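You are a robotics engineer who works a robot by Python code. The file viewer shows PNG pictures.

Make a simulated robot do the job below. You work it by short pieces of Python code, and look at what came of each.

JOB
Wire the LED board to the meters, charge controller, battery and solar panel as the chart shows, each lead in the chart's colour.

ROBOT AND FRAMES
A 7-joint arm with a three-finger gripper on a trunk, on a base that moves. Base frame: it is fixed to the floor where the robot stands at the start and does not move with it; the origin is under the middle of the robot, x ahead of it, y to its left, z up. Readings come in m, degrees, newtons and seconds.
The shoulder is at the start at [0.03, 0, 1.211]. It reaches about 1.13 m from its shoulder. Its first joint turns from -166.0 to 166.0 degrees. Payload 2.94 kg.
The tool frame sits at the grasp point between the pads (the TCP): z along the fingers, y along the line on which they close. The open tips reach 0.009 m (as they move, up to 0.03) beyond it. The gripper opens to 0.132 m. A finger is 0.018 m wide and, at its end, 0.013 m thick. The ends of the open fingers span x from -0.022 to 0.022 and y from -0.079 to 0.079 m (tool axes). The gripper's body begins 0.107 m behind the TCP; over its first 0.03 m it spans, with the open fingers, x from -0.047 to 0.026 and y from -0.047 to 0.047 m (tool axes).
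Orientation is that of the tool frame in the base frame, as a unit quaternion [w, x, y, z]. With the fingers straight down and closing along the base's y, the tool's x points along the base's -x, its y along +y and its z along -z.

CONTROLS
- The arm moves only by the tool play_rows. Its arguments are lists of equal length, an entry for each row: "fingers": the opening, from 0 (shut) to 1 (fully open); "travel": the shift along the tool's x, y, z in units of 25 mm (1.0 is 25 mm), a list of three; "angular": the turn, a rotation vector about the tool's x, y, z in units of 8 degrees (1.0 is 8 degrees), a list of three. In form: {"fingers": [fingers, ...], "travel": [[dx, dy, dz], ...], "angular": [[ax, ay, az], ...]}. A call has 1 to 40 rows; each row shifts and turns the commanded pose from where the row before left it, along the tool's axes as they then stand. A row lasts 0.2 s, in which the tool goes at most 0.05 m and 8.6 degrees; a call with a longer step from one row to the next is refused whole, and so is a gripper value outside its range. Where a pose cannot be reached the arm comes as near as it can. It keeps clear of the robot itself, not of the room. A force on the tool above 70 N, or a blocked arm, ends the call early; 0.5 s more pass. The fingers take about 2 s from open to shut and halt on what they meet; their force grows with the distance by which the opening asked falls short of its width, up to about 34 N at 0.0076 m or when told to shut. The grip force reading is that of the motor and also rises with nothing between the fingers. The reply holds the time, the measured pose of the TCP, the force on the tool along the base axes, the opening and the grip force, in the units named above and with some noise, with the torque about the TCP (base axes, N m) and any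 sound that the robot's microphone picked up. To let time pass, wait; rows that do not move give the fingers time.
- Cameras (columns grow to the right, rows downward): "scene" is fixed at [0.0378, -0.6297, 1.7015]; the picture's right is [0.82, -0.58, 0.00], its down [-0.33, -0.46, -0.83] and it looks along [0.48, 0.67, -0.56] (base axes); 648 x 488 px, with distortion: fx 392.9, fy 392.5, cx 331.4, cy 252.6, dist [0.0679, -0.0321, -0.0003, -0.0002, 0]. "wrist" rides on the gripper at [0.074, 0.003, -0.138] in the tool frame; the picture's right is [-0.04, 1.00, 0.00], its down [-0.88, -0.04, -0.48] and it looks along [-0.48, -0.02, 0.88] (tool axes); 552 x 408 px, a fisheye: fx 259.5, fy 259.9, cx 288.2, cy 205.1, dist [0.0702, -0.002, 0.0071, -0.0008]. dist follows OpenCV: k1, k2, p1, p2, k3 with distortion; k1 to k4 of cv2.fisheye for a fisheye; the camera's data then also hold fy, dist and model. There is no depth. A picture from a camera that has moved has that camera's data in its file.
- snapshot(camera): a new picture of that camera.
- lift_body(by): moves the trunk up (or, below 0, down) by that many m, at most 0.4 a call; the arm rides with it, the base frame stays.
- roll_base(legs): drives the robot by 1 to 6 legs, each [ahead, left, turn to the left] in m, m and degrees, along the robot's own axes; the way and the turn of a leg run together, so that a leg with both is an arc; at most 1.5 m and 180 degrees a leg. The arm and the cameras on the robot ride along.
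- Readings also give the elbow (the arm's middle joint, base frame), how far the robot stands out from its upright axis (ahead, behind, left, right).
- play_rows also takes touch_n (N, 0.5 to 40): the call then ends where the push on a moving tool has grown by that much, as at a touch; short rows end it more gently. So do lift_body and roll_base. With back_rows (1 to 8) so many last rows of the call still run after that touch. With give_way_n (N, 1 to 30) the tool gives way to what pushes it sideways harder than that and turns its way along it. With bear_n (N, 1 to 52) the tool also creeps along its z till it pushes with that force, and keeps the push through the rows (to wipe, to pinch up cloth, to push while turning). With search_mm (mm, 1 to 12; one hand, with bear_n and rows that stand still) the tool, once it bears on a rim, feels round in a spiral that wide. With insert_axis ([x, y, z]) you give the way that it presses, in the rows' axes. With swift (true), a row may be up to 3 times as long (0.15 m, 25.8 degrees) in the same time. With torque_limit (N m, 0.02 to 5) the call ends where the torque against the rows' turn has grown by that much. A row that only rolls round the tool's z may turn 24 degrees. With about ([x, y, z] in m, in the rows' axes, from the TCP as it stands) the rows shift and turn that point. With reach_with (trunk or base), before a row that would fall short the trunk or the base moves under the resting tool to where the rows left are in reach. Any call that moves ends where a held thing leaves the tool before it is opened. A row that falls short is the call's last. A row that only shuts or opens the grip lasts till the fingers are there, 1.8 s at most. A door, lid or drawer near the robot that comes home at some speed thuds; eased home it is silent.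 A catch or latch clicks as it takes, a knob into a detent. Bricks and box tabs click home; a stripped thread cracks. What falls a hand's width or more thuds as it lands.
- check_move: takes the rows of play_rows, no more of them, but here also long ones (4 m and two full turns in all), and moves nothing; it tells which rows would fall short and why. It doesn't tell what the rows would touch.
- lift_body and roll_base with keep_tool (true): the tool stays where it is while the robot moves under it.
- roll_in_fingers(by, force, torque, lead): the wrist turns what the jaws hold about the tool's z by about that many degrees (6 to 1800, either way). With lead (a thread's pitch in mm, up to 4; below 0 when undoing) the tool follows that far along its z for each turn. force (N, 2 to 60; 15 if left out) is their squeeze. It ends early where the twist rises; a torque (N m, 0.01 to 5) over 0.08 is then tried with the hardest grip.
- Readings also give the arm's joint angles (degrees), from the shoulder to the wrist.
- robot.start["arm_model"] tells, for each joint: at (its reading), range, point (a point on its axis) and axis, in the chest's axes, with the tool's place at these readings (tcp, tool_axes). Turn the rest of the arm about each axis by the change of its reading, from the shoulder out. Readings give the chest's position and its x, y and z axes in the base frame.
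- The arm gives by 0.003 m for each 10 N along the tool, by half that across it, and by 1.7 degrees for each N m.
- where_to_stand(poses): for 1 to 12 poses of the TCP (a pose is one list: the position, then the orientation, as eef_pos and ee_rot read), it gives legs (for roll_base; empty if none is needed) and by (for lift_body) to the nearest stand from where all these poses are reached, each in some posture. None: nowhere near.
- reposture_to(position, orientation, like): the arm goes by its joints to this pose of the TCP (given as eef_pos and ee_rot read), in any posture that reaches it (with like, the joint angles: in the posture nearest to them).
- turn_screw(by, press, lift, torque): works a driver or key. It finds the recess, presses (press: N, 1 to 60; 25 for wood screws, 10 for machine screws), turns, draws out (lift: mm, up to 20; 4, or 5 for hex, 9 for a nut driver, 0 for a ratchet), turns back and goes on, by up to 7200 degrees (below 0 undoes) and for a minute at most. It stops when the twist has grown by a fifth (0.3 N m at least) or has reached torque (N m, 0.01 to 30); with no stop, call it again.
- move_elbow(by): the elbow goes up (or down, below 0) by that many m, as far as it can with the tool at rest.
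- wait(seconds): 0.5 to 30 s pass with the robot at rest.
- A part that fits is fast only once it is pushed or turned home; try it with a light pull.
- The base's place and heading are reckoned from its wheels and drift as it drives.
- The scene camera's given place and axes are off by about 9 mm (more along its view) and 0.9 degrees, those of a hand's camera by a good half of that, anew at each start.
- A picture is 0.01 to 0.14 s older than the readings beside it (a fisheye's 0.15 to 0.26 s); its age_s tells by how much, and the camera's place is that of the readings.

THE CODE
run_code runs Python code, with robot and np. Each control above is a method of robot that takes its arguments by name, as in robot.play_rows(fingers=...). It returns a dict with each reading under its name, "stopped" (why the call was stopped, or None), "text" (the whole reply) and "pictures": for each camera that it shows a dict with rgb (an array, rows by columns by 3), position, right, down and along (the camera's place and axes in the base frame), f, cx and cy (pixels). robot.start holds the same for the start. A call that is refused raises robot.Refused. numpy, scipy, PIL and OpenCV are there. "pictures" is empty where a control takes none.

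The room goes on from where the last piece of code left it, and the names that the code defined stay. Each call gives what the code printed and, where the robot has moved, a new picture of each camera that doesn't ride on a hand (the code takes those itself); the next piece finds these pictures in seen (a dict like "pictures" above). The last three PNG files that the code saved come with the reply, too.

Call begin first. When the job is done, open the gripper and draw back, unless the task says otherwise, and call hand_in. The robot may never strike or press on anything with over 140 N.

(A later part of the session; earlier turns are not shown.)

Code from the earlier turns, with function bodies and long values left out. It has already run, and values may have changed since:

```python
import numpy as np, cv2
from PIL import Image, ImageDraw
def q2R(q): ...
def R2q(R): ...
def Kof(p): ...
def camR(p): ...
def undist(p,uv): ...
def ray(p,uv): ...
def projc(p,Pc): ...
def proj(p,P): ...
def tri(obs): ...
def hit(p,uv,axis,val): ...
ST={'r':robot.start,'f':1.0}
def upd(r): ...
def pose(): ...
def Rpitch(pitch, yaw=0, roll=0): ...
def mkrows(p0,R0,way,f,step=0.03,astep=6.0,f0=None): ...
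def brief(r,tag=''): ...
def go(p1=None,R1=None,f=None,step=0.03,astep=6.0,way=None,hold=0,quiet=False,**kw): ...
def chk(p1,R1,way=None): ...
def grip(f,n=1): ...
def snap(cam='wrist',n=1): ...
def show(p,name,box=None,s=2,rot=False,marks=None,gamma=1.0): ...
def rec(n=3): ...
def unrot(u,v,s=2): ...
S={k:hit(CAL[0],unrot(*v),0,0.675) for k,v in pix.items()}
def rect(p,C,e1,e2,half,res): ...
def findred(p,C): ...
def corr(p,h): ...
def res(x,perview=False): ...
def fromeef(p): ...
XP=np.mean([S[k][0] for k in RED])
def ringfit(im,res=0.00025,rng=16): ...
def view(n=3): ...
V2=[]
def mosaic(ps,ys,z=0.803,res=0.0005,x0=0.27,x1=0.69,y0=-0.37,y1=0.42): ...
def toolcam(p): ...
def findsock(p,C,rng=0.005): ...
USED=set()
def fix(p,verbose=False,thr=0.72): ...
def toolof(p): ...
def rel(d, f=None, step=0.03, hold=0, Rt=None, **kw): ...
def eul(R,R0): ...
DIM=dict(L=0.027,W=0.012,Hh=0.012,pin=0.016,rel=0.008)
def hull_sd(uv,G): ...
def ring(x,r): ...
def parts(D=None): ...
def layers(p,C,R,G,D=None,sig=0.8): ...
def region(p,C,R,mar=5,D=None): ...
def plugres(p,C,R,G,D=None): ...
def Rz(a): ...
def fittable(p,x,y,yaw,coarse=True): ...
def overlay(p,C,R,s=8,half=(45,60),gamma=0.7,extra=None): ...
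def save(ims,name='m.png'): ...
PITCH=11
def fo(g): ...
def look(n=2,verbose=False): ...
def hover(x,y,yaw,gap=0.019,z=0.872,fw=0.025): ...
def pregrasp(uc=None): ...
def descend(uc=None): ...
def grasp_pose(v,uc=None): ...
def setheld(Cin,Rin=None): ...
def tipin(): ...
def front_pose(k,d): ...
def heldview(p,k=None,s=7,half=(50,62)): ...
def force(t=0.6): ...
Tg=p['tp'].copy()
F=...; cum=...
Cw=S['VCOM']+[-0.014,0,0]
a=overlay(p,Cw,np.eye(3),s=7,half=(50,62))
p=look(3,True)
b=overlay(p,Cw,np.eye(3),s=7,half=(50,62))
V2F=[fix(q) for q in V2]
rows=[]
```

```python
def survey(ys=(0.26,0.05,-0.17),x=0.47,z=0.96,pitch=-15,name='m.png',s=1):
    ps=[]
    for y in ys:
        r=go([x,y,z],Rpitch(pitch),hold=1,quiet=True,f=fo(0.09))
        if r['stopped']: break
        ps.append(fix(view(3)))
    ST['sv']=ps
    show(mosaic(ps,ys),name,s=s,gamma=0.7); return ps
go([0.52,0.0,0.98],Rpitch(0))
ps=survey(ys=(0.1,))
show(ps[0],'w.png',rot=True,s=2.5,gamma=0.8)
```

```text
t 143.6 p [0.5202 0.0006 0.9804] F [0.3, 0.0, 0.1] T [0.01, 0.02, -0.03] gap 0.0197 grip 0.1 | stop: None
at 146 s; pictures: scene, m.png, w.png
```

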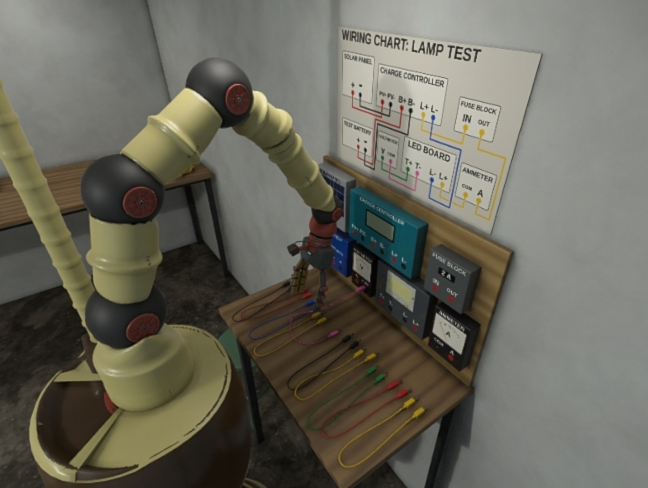

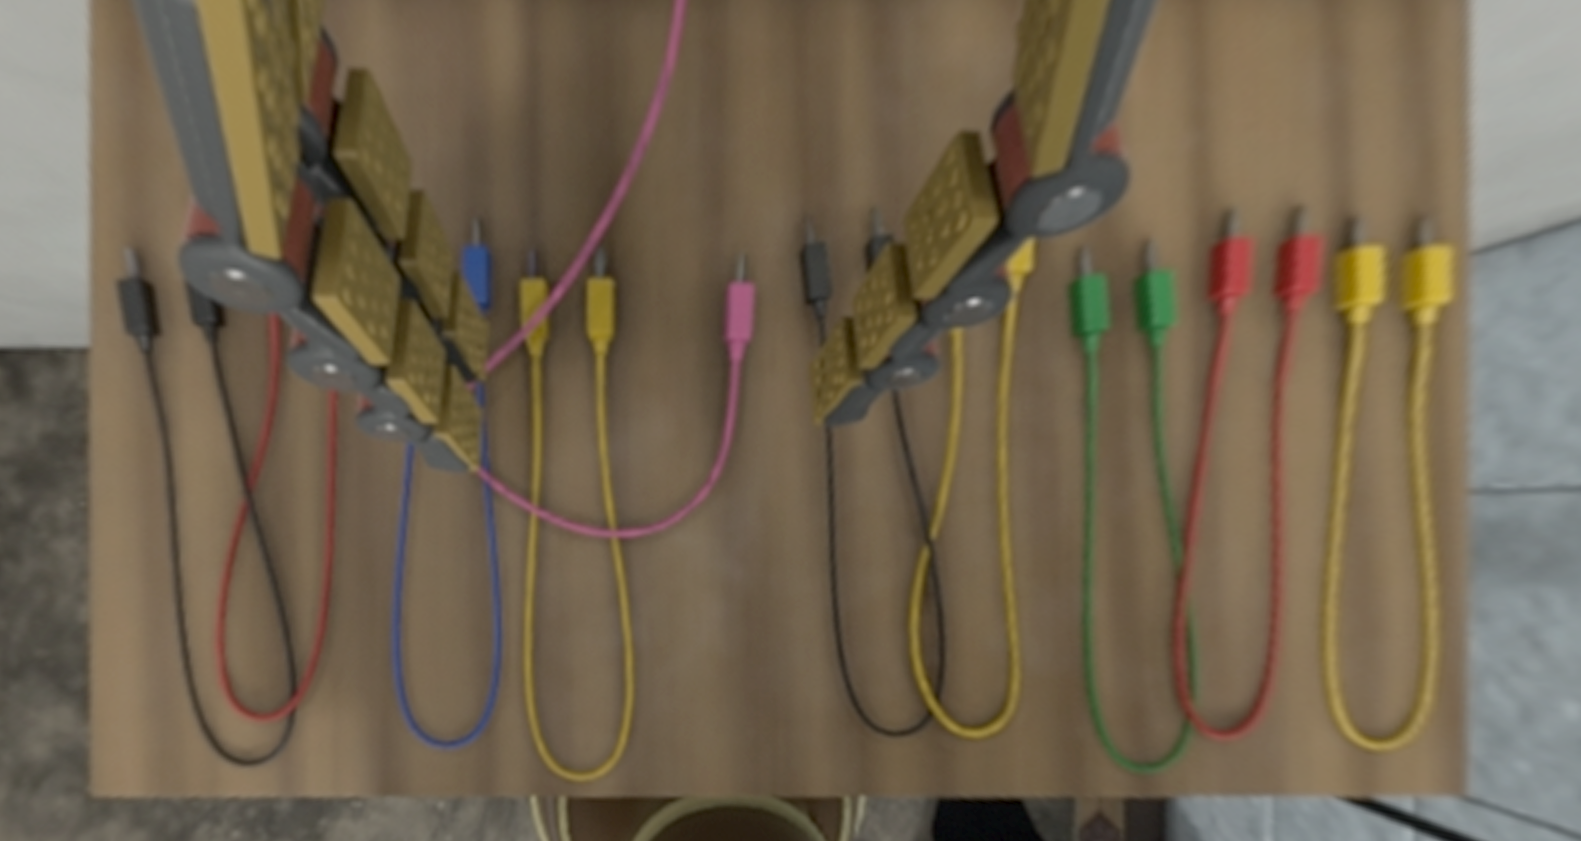

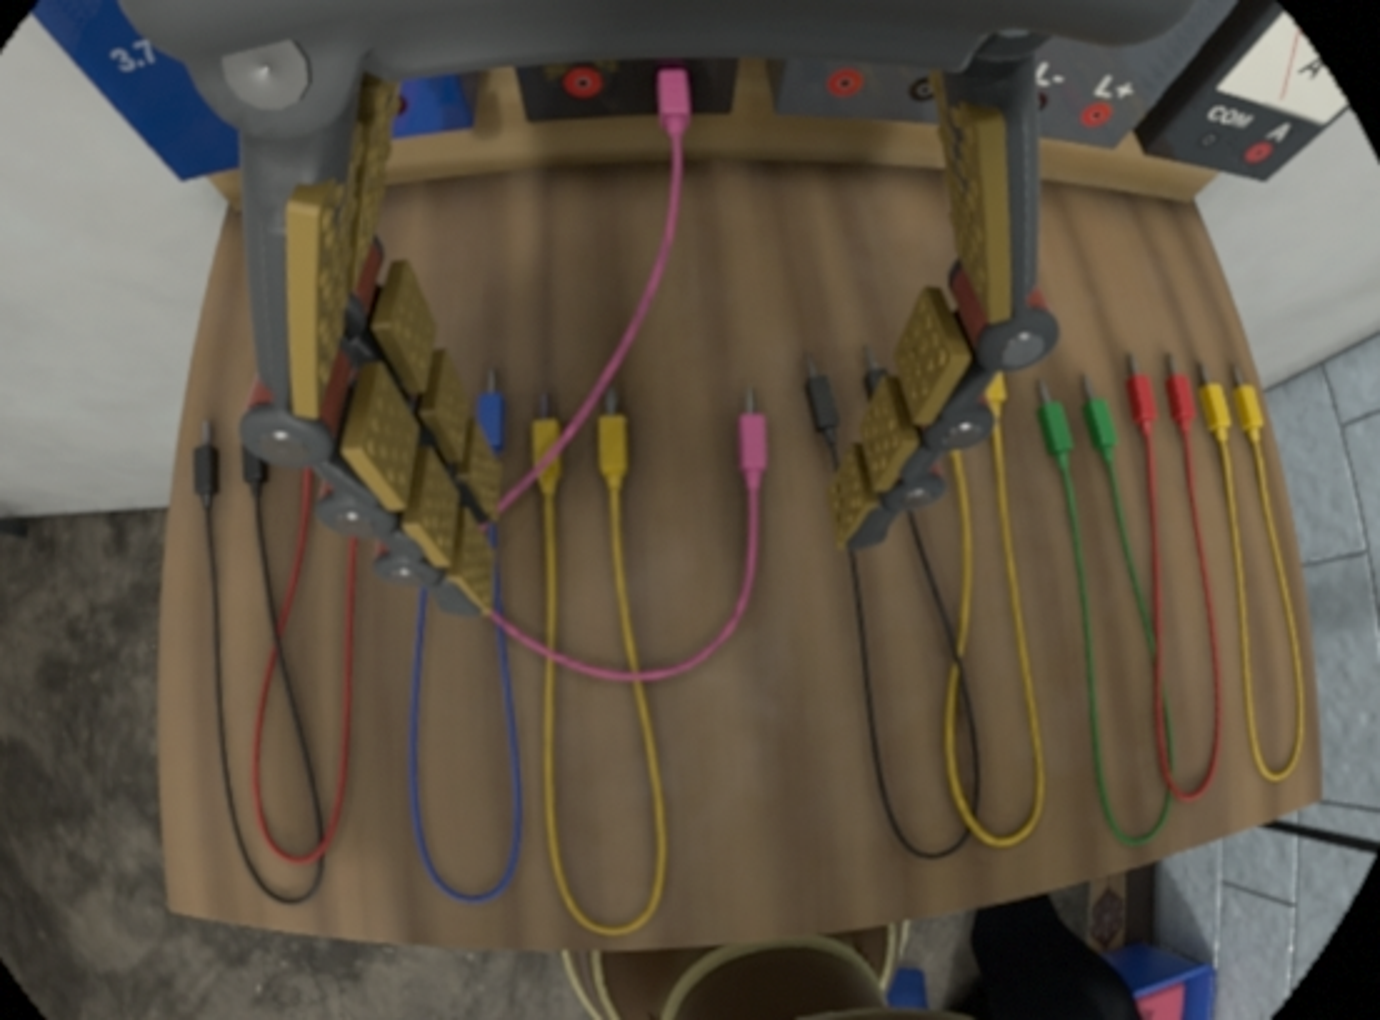

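```python
src=r'''
DIM['rel']=0.007
def force(t=0.6):
    r=upd(robot.wait(seconds=t)); return np.array(r['ft_force']),np.array(r['wrist_torque'])
def sounds(r):
    ex=set(r.keys())-set(robot.start.keys())-{"joints allow a turn about the tool's z of",'mean force'}
    for k in ex: print('   EXTRA',k,r[k])
def upd(r):
    if 'eef_pos' in r: ST['r']=r; sounds(r)
    return r
CIN0=np.array([-0.0046,-0.0015,0.0277])
def fitheld(p):
    tcm=toolcam(p); R0=Rpitch(PITCH).T; C0=CIN0
    G=region(tcm,C0,R0,8)
    ax=proj(tcm,[C0-0.03*R0[:,0],C0+0.03*R0[:,0]]); t=(ax[1]-ax[0])/np.linalg.norm(ax[1]-ax[0]); n=np.array([-t[1],t[0]])
    G=G[np.abs((G-ax[0])@n)<6.5]
    us=np.arange(-0.006,0.0061,0.0005)
    c=[(plugres(tcm,C0+u*R0[:,0],R0,G)**2).mean() for u in us]; u=us[int(np.argmin(c))]
    return u,float(np.sqrt(min(c)))
def close_lift(h=0.03):
    r=grip(0.0,2); setheld(CIN0)
    r=rel([0,0,h],step=0.01,quiet=True)
    p=look(3); u,e=fitheld(p); print('held: du mm',round(u*1000,1),'rms',round(e,1),'gap',p['gap'])
    if abs(u)<0.004: setheld(CIN0+u*Rpitch(PITCH).T[:,0])
    return heldview(p,s=6,half=(45,60))
def align(k,d,tol=0.0005,n=3):
    T,R=front_pose(k,d)
    for i in range(n):
        p=look(2); e=T-p['tp']; er=eul(R,p['tR'])
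        print('  align',k,'err mm',(e*1000).round(1),'deg',er.round(1),'nfix',p['nfix'])
        if np.abs(e[1:]).max()<tol and abs(e[0])<0.0012 and np.abs(er).max()<0.6: break
        rel(e,Rt=R@p['tR'].T@pose()[1],step=0.004,quiet=True,hold=1)
    ST['pv']=p; return p
def approach(k,via=(),back=0.05,step=0.02,**kw):
    T,R=front_pose(k,0.012)
    r=go(way=[(np.array(v),R) for v in via]+[(T-[back,0,0],R),(T,R)],step=step,hold=1,quiet=True,**kw); print('  joints',r['joint angles'],'F',r['ft_force'])
    if r['stopped']: return None
    p=align(k,0.005); return heldview(p,k,s=6,half=(45,60))
XFING=XP-0.0271   # TCP x at which the front finger meets the panel
def comply(F,g=0.00012): return np.array([0,np.clip(F[1]*g,-.0005,.0005),np.clip(F[2]*g*1.3,-.0006,.0006)])
def stage1(k):
    T0,_=front_pose(k,0); x=ST['pv']['tp'][0]; F0,_=force(1.0)
    rel([T0[0]-x-0.001,0,0],step=0.002,quiet=True); x=T0[0]-0.001; F=np.zeros(3); log=[]
    while x+F[0]*0.00037<XFING-0.002:
        d=comply(F)+[0.002,0,0]; x+=0.002; rel(d,step=0.001,quiet=True); F=force(0.7)[0]-F0; log.append(F.round(1).tolist())
        if F[0]<-11.5: break
    p=look(2); dep=(p['tp']-T0)*1000; ST['pv']=p; ST['F']=F; print('  stage1',log,'\n  depth mm',dep.round(1),'nfix',p['nfix'])
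    ST['dep']=dep[0]/1000
    return dep[0]>6.5,heldview(p,k,s=6,half=(45,60))
def stage2(k,gap=0.017):
    F=ST['F']; rel([F[0]*0.0003,0,0],step=0.002,quiet=True)
    grip(fo(gap),2); uc=ST['Cin']@ST['Rin'][:,0]-0.0277*ST['Rin'][2,0]
    rel([-(0.012-uc),0,-0.002],step=0.003,quiet=True); r=grip(0,2); F=force(0.7)[0]; log=[]; hard=0
    for i in range(14):
        rel(comply(F,0.0001)*[1,1,0.5]+[0.0015,0,0],step=0.001,quiet=True); F=force(0.7)[0]; log.append((round(float(F[0]),1),round(ST['r']['eef_pos'][0],4)))
        if F[0]<-16.5: break
    p=look(2); print('  stage2',log,'F',F,'\n  finger clearance mm',round((XFING-0.0004-p['tp'][0])*1000,1),'gap',p['gap'])
    rel([F[0]*0.00033,0,-F[2]*0.0001],step=0.002,quiet=True)
    return overlay(p,S[k]-[0.014,0,0],np.eye(3),s=6)
def letgo(k,up=0.035):
    grip(fo(0.019),2); rel([-0.003,0,up],step=0.01,quiet=True); USED.add(k)
    p=look(3); ST['pv']=p; return overlay(p,S[k]-[0.014,0,0],np.eye(3),s=6)
def seat(k):
    ok,a=stage1(k)
    if not ok: print('NOT IN'); save([a]); return False
    b=stage2(k); c=letgo(k); save([a,b,c]); show(ST['pv'],'w.png',rot=True,gamma=0.8); return True
'''
open('h6.py','w').write(src); exec(src)
go([0.53,-0.06,0.96],Rpitch(11),f=fo(0.019))
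a=hover(0.537,-0.124,0); b=pregrasp(); save([a,b])
```

```text
t 148.0 p [ 0.5298 -0.0589  0.9587] F [-0.6, 0.8, -0.9] T [-0.01, 0.0, 0.0] gap 0.0187 grip 0.1 | stop: None
plug [ 0.536  -0.1209  4.1851] rms 4.9 nfix 3
pregrasp err mm [-0.5  0.   1.1] nfix 3
at 151 s; pictures: scene, m.png
```

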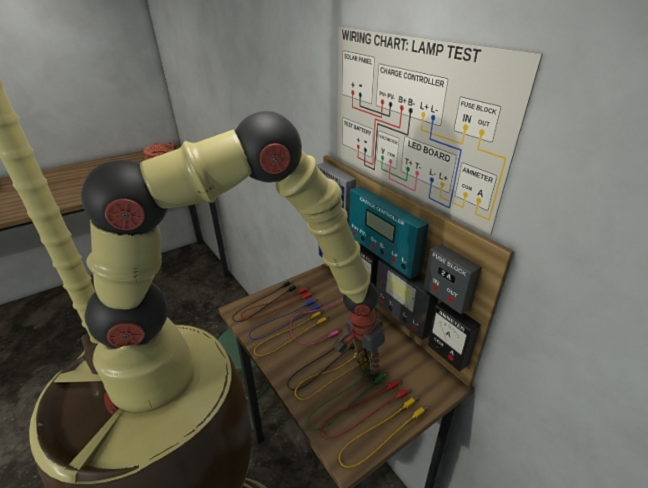

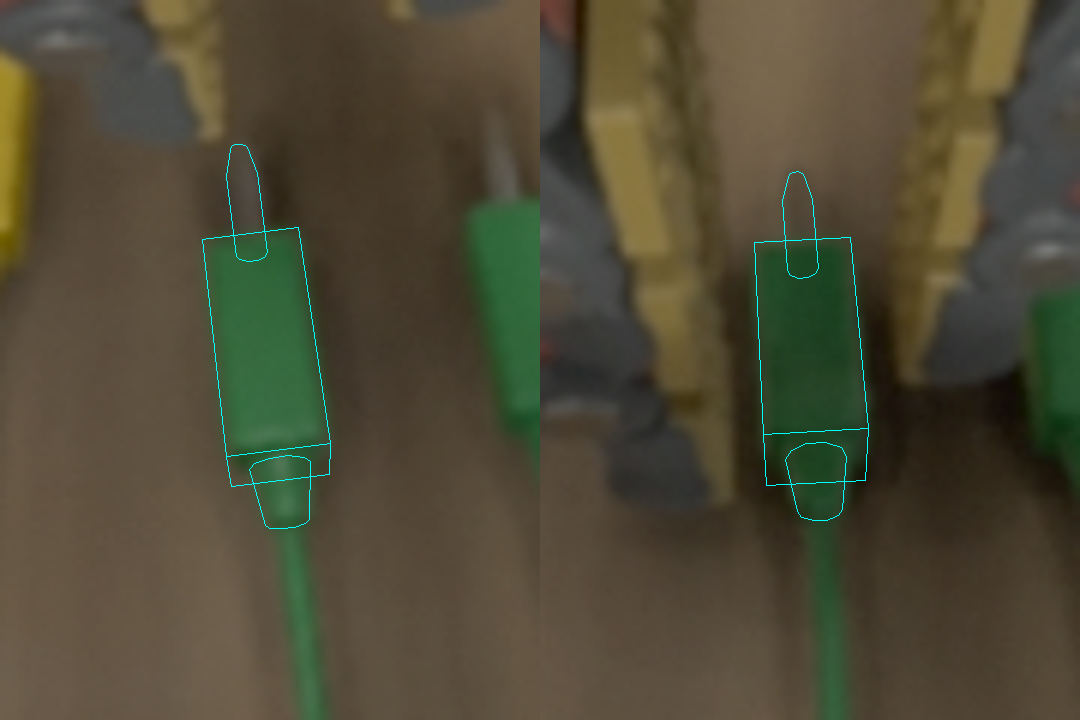

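```python
a=descend(); b=close_lift()
c=approach('T+',via=[[0.535,-0.11,0.93]])
save([a,b,c]); show(ST['pv'],'w.png',rot=True,gamma=0.8)
```

```text
EXTRA stopped in row 15 the force on the tool changed by as much as was asked; the commanded pose now lies on the row's line, as far along as the tool got
 t 154.8 p [ 0.5252 -0.1181  0.8332] F [0.2, -0.1, 0.8] T [0.0, -0.01, -0.02] gap 0.0187 grip 0.0 | stop: stopped in row 15: the force on the tool changed by as much as was asked; the commanded pose now lies on the row's line, as far along as the tool got
down err mm [-1.   1.7  0.2] eef z 0.8332
grip t 156.5 p [ 0.5238 -0.1169  0.8323] F [0.3, 0.5, 0.1] T [0.0, -0.01, -0.03] gap 0.012 grip 34.1 | stop: None
held: du mm 2.0 rms 4.4 gap 0.012
  joints [-0.7, 18.0, 38.2, 91.4, -0.4, 20.9, 0.7] F [0.8, 1.0, -0.9]
  align T+ err mm [8.9 0.1 0.4] deg [ 0.1  0.1 -0.4] nfix 8
  align T+ err mm [-0.3 -0.1 -0.6] deg [0.2 0.1 0.1] nfix 7
  align T+ err mm [-0.3  0.8  1. ] deg [-0.5 -0.2  0.1] nfix 7
at 165 s; pictures: scene, m.png, w.png
```

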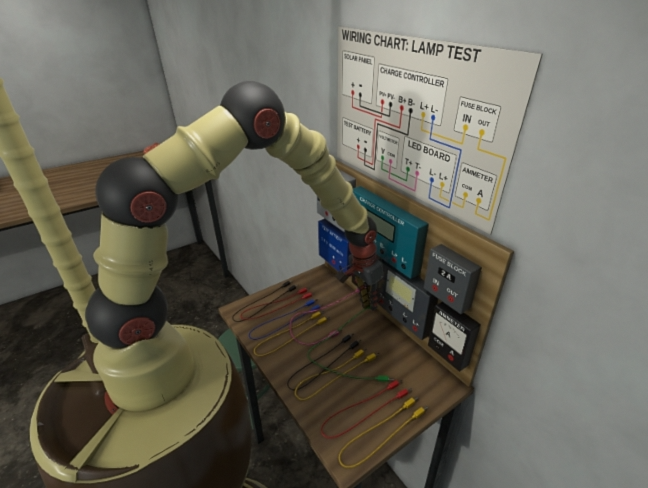

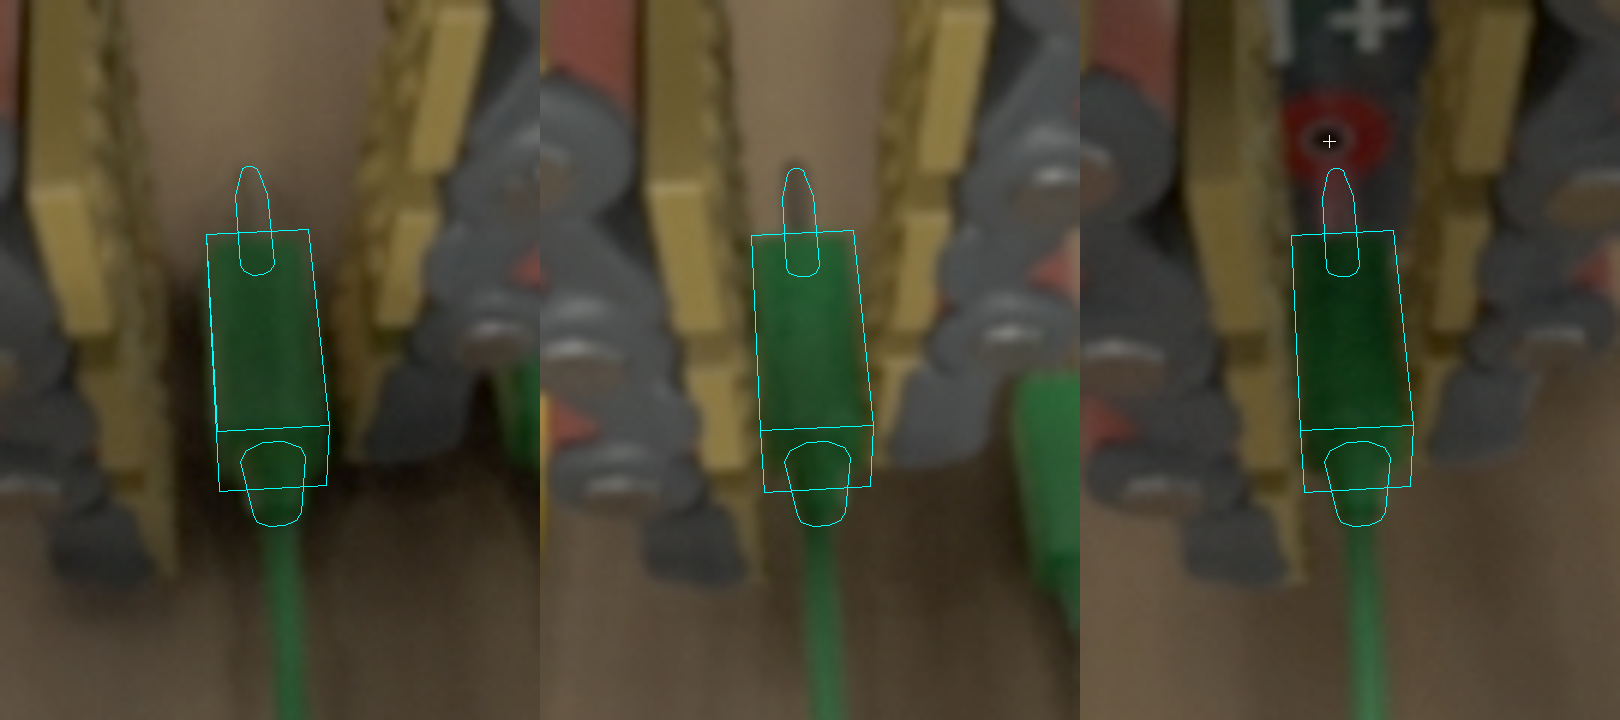

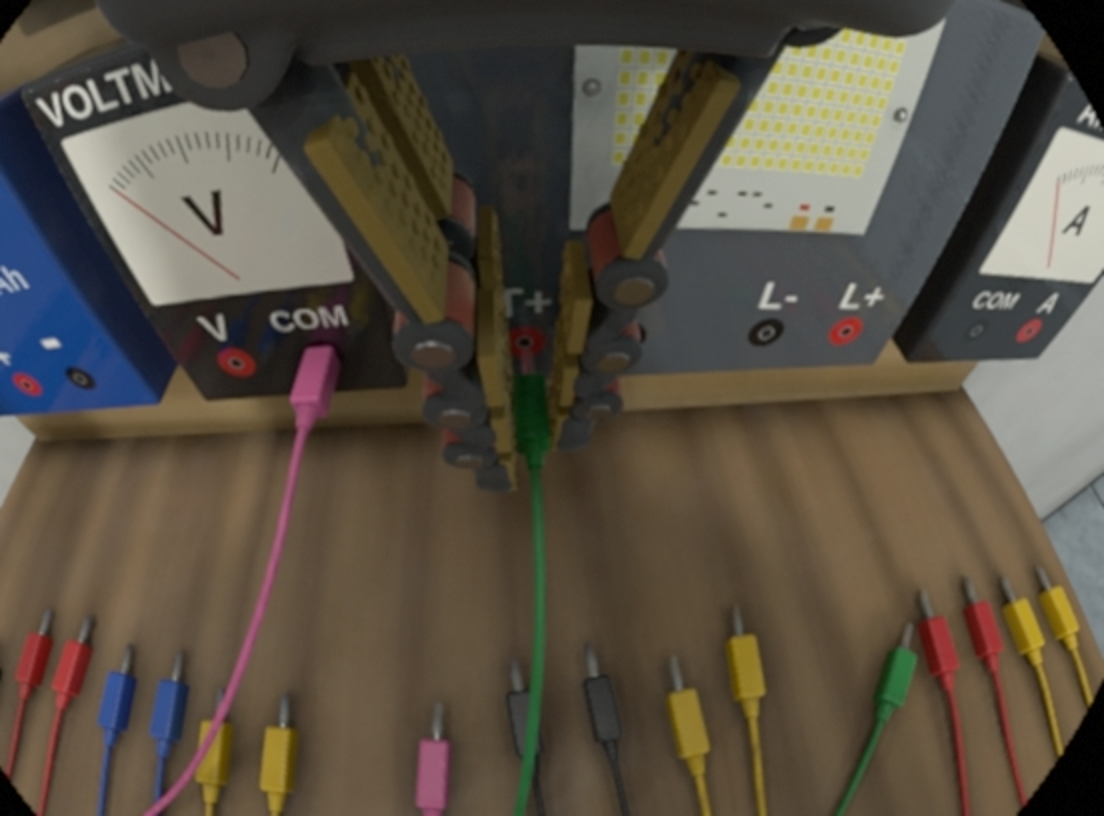

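```python
p=look(2); T,R=front_pose('T+',0.005); print((T-p['tp'])*1000); ST['pv']=p
seat('T+')
```

```text
[-0.6587 -0.7567 -0.0528]
  stage1 [[-0.9, -1.0, 1.0], [-2.0, 1.8, -3.6], [-2.7, -1.5, -3.5], [-3.4, 1.0, -2.4], [-2.8, 1.3, -3.0], [-4.4, -0.3, 0.8], [-6.7, 0.0, 0.5], [-8.3, 0.0, 2.7], [-10.6, -1.8, 1.0]] 
  depth mm [13.4  0.4 -1. ] nfix 6
grip t 183.0 p [0.6486 0.0077 0.9261] F [-3.8, -0.7, 0.9] T [-0.01, 0.1, 0.04] gap 0.0171 grip 0.0 | stop: None
grip t 185.1 p [0.6436 0.0071 0.9234] F [-0.3, -1.1, 1.4] T [-0.05, -0.08, -0.08] gap 0.0119 grip 33.9 | stop: None
   EXTRA heard snap
  stage2 [(-1.0, 0.6437), (-6.1, 0.6438), (-8.3, 0.6445), (-7.7, 0.6454), (-12.9, 0.6457), (-15.7, 0.6461), (-17.5, 0.6462)] F [-17.5   0.2   5.3] 
  finger clearance mm 3.0 gap 0.0119
grip t 198.2 p [0.6454 0.0074 0.9244] F [-0.4, 0.3, 0.3] T [0.0, 0.01, 0.0] gap 0.0187 grip 0.1 | stop: None
at 200 s; pictures: scene, m.png, w.png
```

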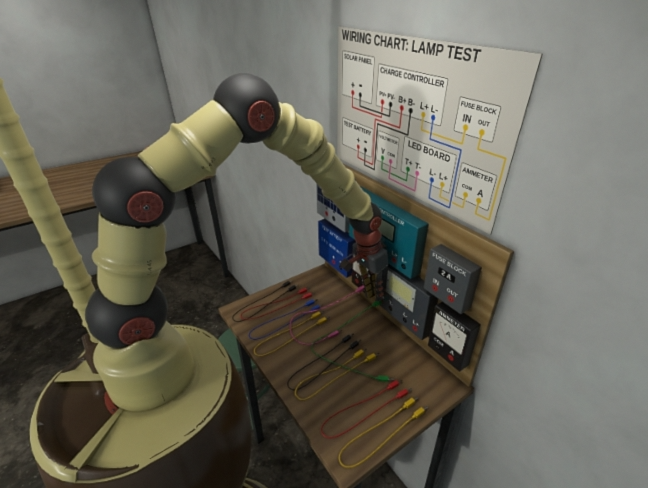

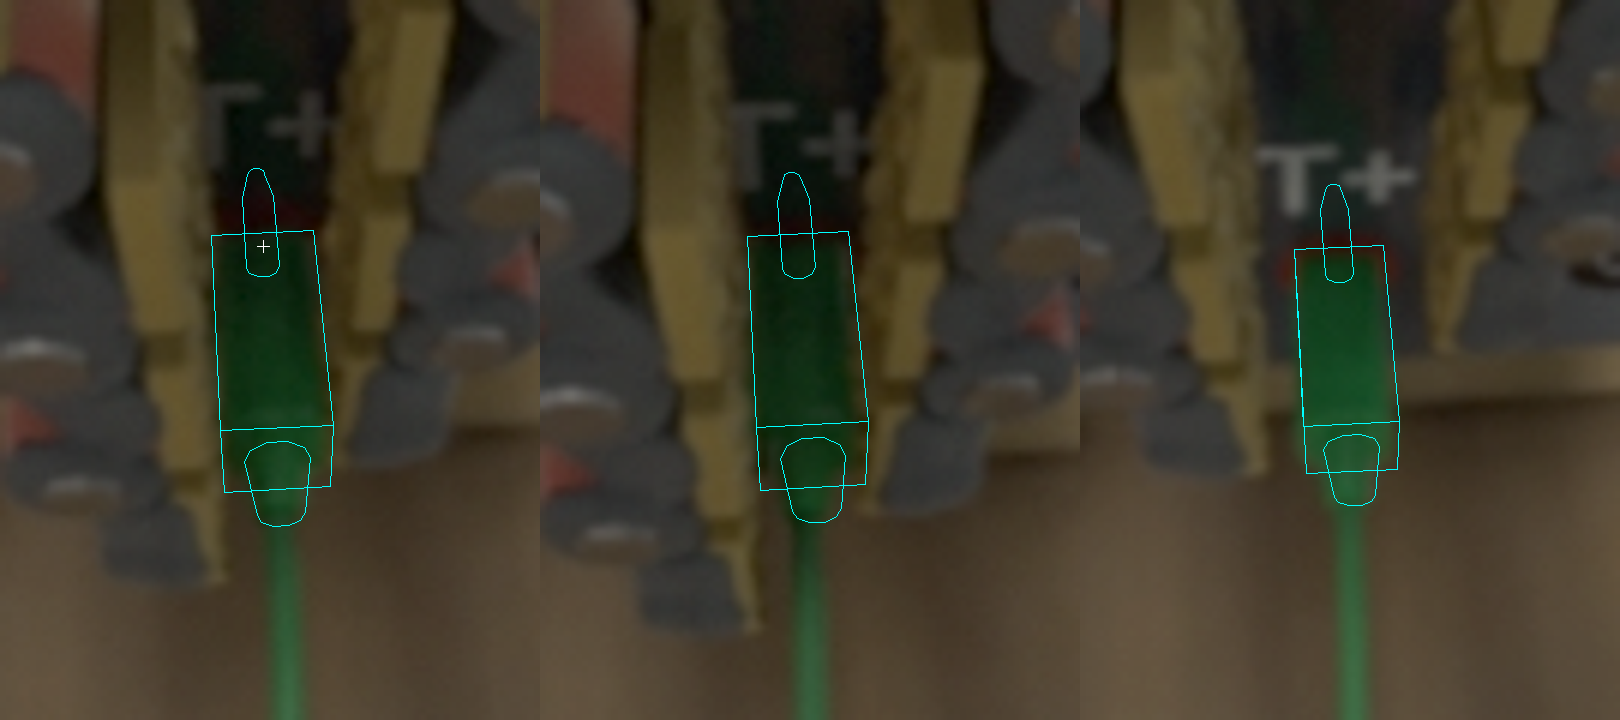

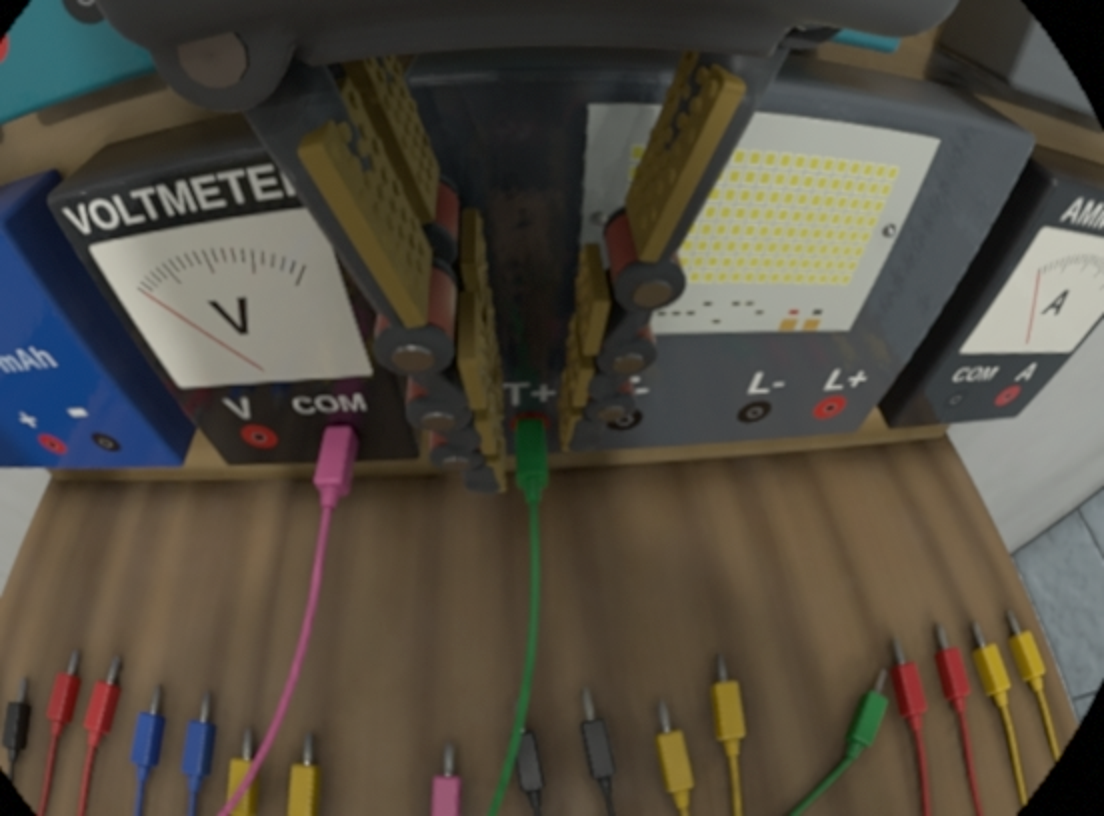

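```python
src=r'''
def topmap(p,x0,x1,y0,y1,res=0.0003,z=0.809,name='m.png',grid=0.02,gamma=0.7):
    im,P=rect(p,[(x0+x1)/2,(y0+y1)/2,z],[0,-1,0],[-1,0,0],((y1-y0)/2,(x1-x0)/2),res)
    I=Image.fromarray((255*(im/255.)**gamma).astype(np.uint8)); d=ImageDraw.Draw(I)
    X0,Y0=P[0,0,0],P[0,0,1]
    xs=np.arange(np.ceil(x0/grid),np.floor(x1/grid)+1)*grid; ys=np.arange(np.ceil(y0/grid),np.floor(y1/grid)+1)*grid
    for x in xs: d.text((2,(X0-x)/res-5),'%.2f'%x,fill=(255,255,255))
    for y in ys: d.text(((Y0-y)/res-12,2),'%.2f'%y,fill=(255,255,255))
    for x in xs:
        for y in ys:
            u,v=(Y0-y)/res,(X0-x)/res; d.line([u-2,v,u+2,v],fill=(0,255,255)); d.line([u,v-2,u,v+2],fill=(0,255,255))
    print('map: x=%.4f-row*%g, y=%.4f-col*%g'%(X0,res,Y0,res))
    if name: I.save(name)
    return np.array(I)
'''
open('h6.py','a').write(src); exec(src)
go([0.60,-0.12,0.95],Rpitch(0),f=fo(0.019))
p=look(3,True); topmap(p,0.40,0.62,-0.31,0.1);
```

```text
t 202.5 p [ 0.601  -0.1209  0.9496] F [0.6, -0.4, -0.2] T [-0.02, 0.01, 0.02] gap 0.0187 grip 0.0 | stop: None
fix [('V', 0.81), ('T-', 0.86), ('ACOM', 0.9), ('A', 0.87)] res px 0.1 d deg [-0.02  0.19 -0.12] mm [ 0.1  0.1 -0.4]
map: x=0.6201-row*0.0003, y=0.0999-col*0.0003
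at 203 s; pictures: scene, m.png
```

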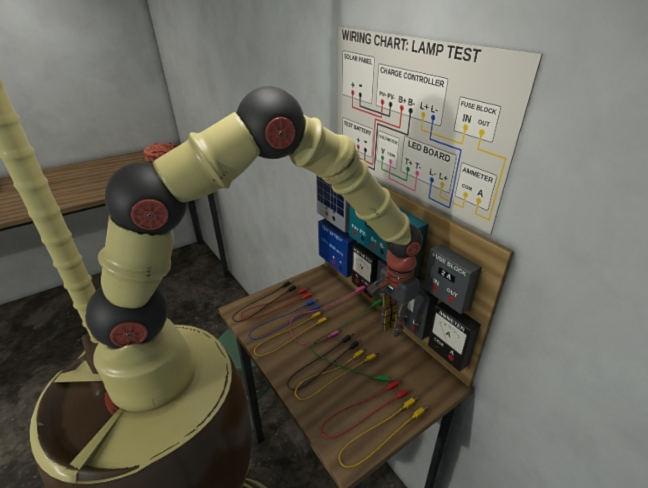

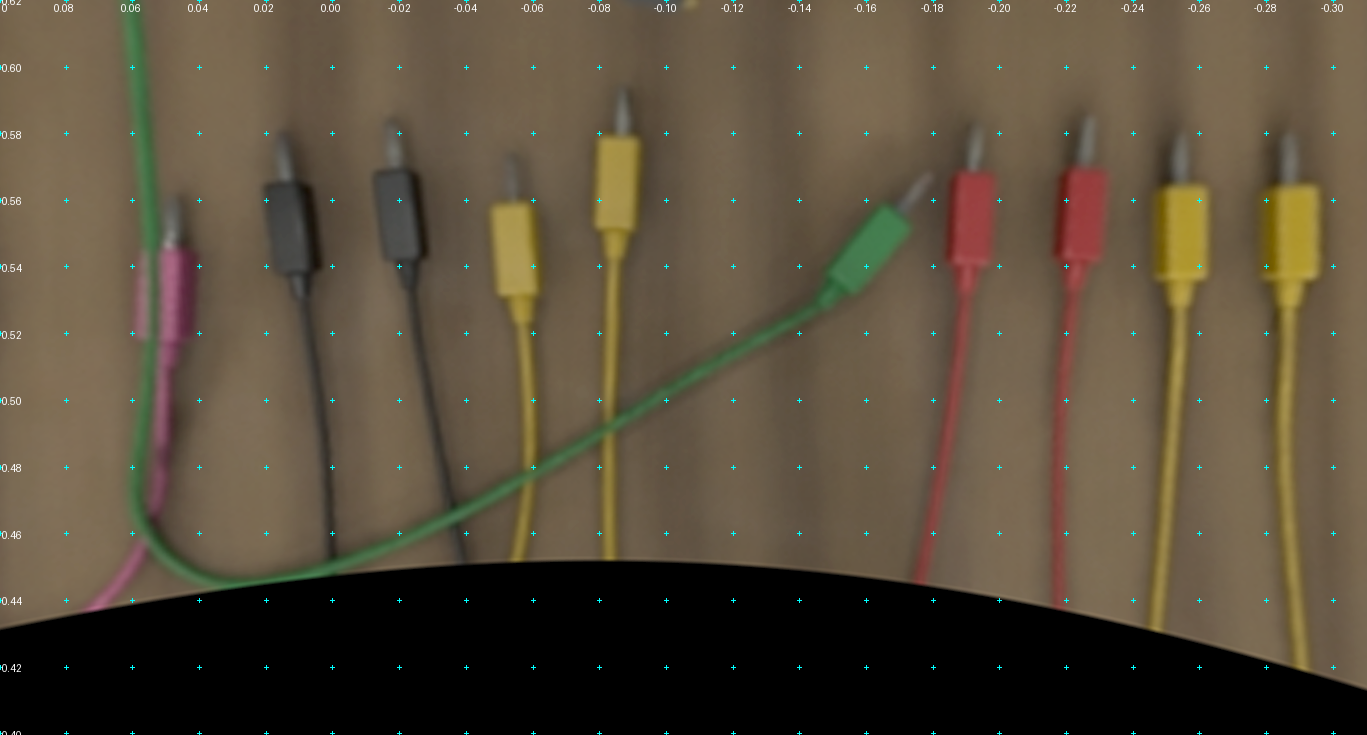

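```python
a=hover(0.5455,-0.161,-42); b=pregrasp(); save([a,b]); print(ST['r']['joint angles'])
```

```text
plug [  0.5448  -0.1603 -40.7838] rms 4.1 nfix 3
pregrasp err mm [-0.2 -0.   1.3] nfix 3
[14.4, 16.7, 49.7, 91.9, -22.7, 12.4, 48.3]
at 208 s; pictures: scene, m.png
```

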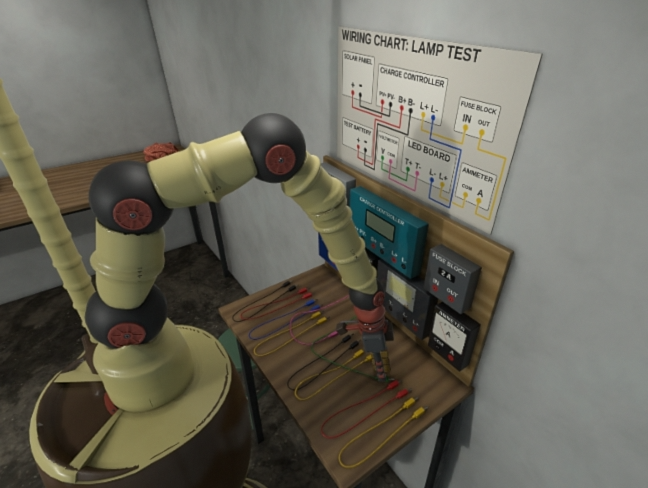

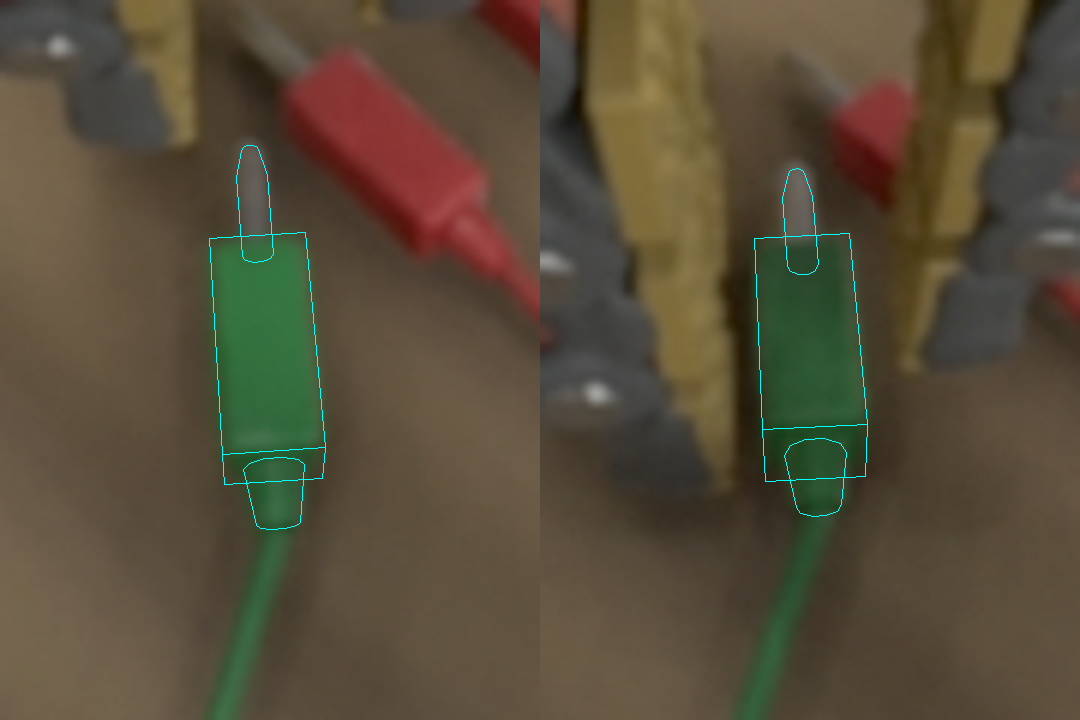

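```python
src=r'''
def upd(r):
    if 'eef_pos' in r:
        ST['r']=r
        if 'heard' in r: print('   HEARD',r['heard'],'t',r['t']); ST.setdefault('heard',[]).append((r['t'],r['heard']))
    return r
def align(k,d,tol=0.0006,n=4):
    T,R=front_pose(k,d)
    for i in range(n):
        p=look(2); e=T-p['tp']; er=eul(R,p['tR'])
        # error at the pin tip
        et=(S[k]-[d,0,0])-(p['tp']+p['tR']@tipin())
        print('  align',k,'tip err mm',(et*1000).round(1),'deg',er.round(1),'nfix',p['nfix'])
        if (np.abs(et[1:]).max()<tol and abs(et[0])<0.0015 and np.abs(er).max()<0.8) or i==n-1: break
        if np.abs(er).max()>=0.8: rel(e,Rt=R@p['tR'].T@pose()[1],step=0.004,quiet=True,hold=1)
        else: rel(et*(1 if i==0 else 0.7),step=0.004,quiet=True,hold=1)
    ST['pv']=p; return p
'''
open('h6.py','a').write(src); exec(src)
a=descend(); b=close_lift()
go([0.55,-0.13,0.96],Rpitch(11,-20),step=0.02)
c=approach('V',via=[[0.59,0.0,0.985],[0.61,0.127,0.975]],back=0.01)
save([a,b,c]); show(ST['pv'],'w.png',rot=True,gamma=0.8)
```

```text
t 211.5 p [ 0.5379 -0.1527  0.8334] F [-0.3, 0.7, 0.8] T [0.0, 0.0, 0.0] gap 0.0187 grip 0.0 | stop: stopped in row 15: the force on the tool changed by as much as was asked; the commanded pose now lies on the row's line, as far along as the tool got
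down err mm [-0.9  0.1  0.2] eef z 0.8334
grip t 213.2 p [ 0.5368 -0.1537  0.8318] F [0.0, 0.6, 0.5] T [0.0, -0.01, -0.02] gap 0.012 grip 34.0 | stop: None
held: du mm -0.5 rms 9.0 gap 0.012
 t 216.4 p [ 0.5486 -0.1298  0.9595] F [0.2, -0.1, 0.5] T [0.02, 0.0, 0.01] gap 0.012 grip 33.8 | stop: None
  joints [-12.8, 20.9, 35.6, 89.6, -6.2, 23.0, 18.4] F [-0.6, 0.2, 0.1]
  align V tip err mm [ 5.7  2.3 -1.6] deg [-0.  -0.1  0.1] nfix 3
  align V tip err mm [-0.3  0.2 -0.7] deg [-0.  0.  0.] nfix 4
  align V tip err mm [-0.3  0.4 -0. ] deg [-0.1  0.1 -0. ] nfix 4
at 224 s; pictures: scene, m.png, w.png
```

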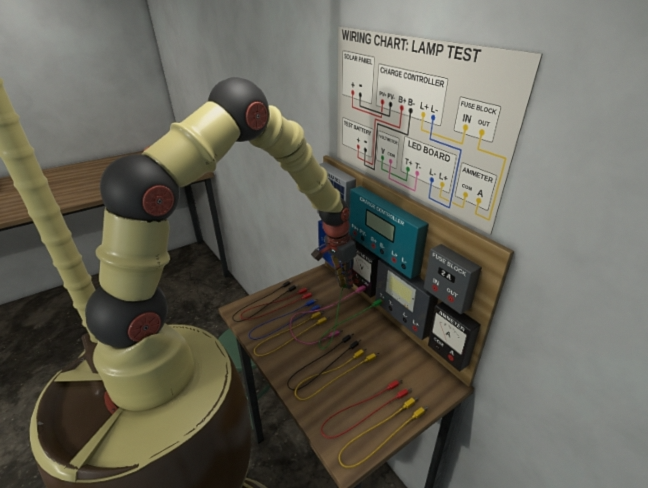

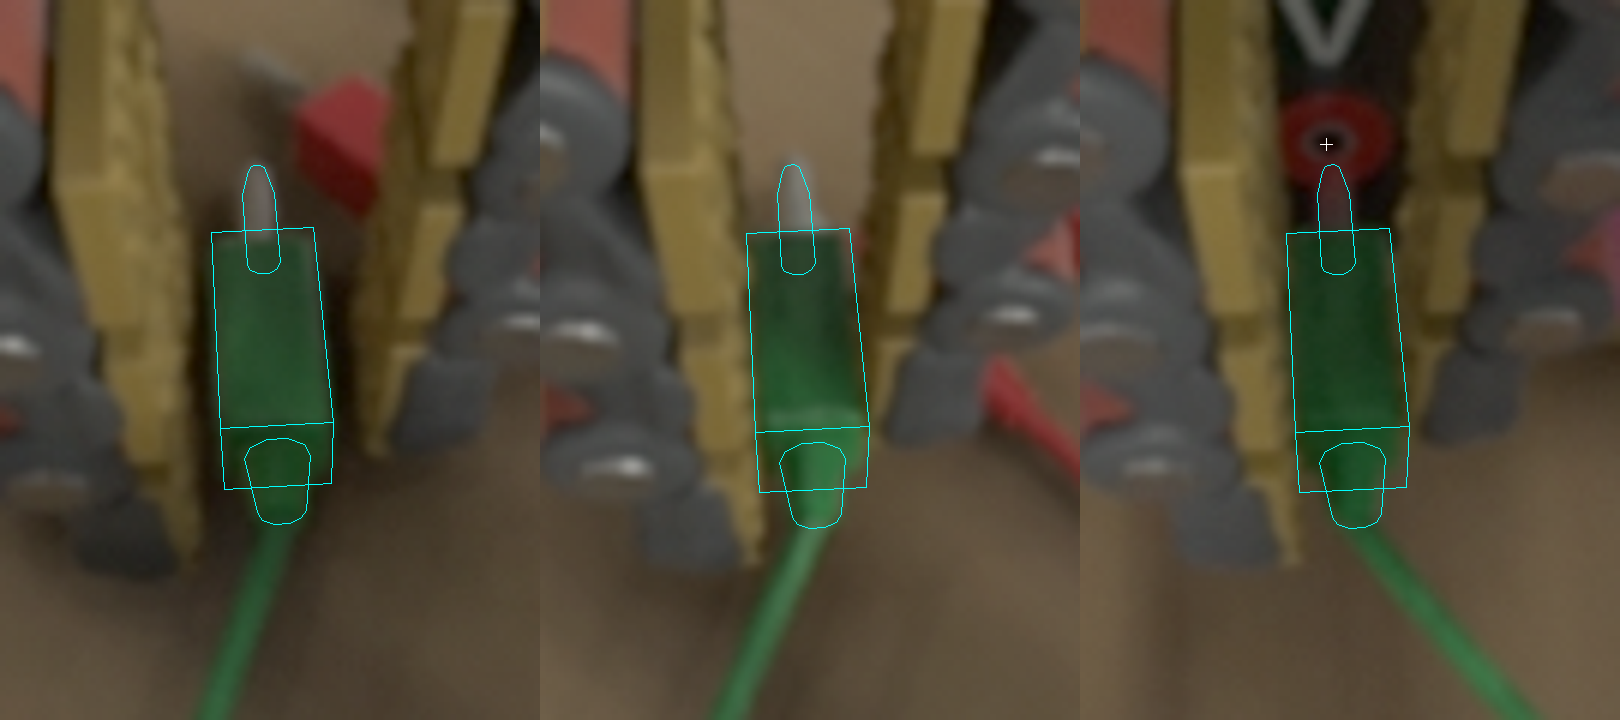

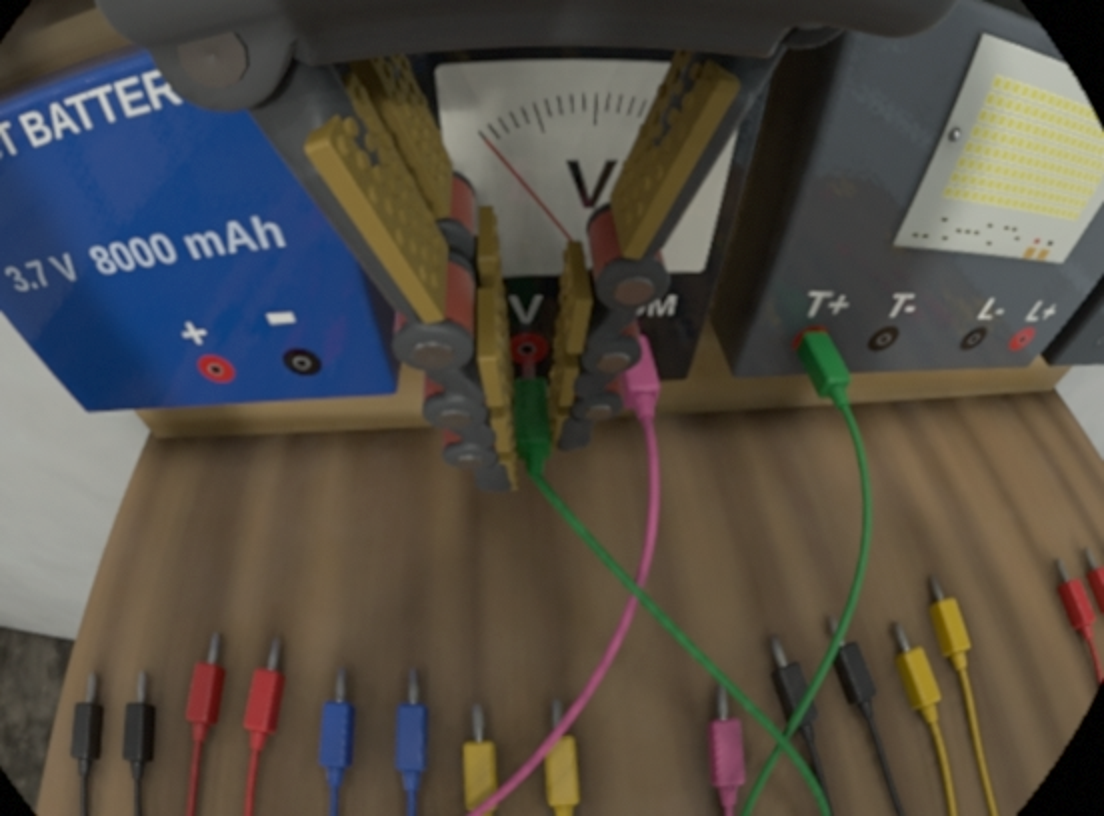

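```python
if seat('V'):
    go([0.56,0.06,1.0],Rpitch(0),f=fo(0.019))
    p=look(3,True); show(p,'w.png',rot=True,s=2.5,gamma=0.8)
    show(snap('scene',3),'s.png',(215,250,455,480),5,gamma=0.7)
```

```text
stage1 [[0.3, -0.5, -0.1], [-1.2, 1.1, -3.2], [-2.8, -1.4, 0.2], [0.7, 0.1, -1.6], [-2.1, 1.2, -0.8], [-3.7, 0.2, 2.2], [-5.4, 0.9, 3.2]] 
  depth mm [ 9.9 -0.3 -0.4] nfix 4
grip t 239.0 p [0.6476 0.1269 0.9251] F [-0.3, 0.3, 0.2] T [0.02, 0.0, -0.02] gap 0.0171 grip 0.0 | stop: None
grip t 241.1 p [0.6423 0.1262 0.9244] F [0.8, 0.8, 0.2] T [-0.01, -0.01, 0.05] gap 0.012 grip 34.0 | stop: None
   HEARD snap t 248.9
  stage2 [(-0.9, 0.6423), (-6.8, 0.6426), (-8.6, 0.6437), (-6.9, 0.6462), (-7.3, 0.6462), (-7.6, 0.6488), (-10.5, 0.6488), (-12.5, 0.6489), (-16.5, 0.649), (-21.2, 0.6491)] F [-21.2  -2.    4.4] 
  finger clearance mm 1.6 gap 0.012
grip t 257.3 p [0.6484 0.1269 0.9243] F [0.3, -0.1, 0.7] T [-0.04, 0.0, 0.0] gap 0.0187 grip 0.0 | stop: None
 t 261.1 p [0.5597 0.0605 1.0017] F [0.8, -0.4, -0.4] T [0.03, 0.0, 0.07] gap 0.0192 grip 0.1 | stop: None
fix [('IN', 0.91), ('bat+', 0.89), ('bat-', 0.87), ('LL-', 0.77), ('LL+', 0.8), ('ACOM', 0.86), ('sol-', 0.92)] res px 0.34 d deg [-0.14  0.03 -0.01] mm [ 0.4 -0.6  0. ]
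at 262 s; pictures: scene, m.png, w.png, s.png
```

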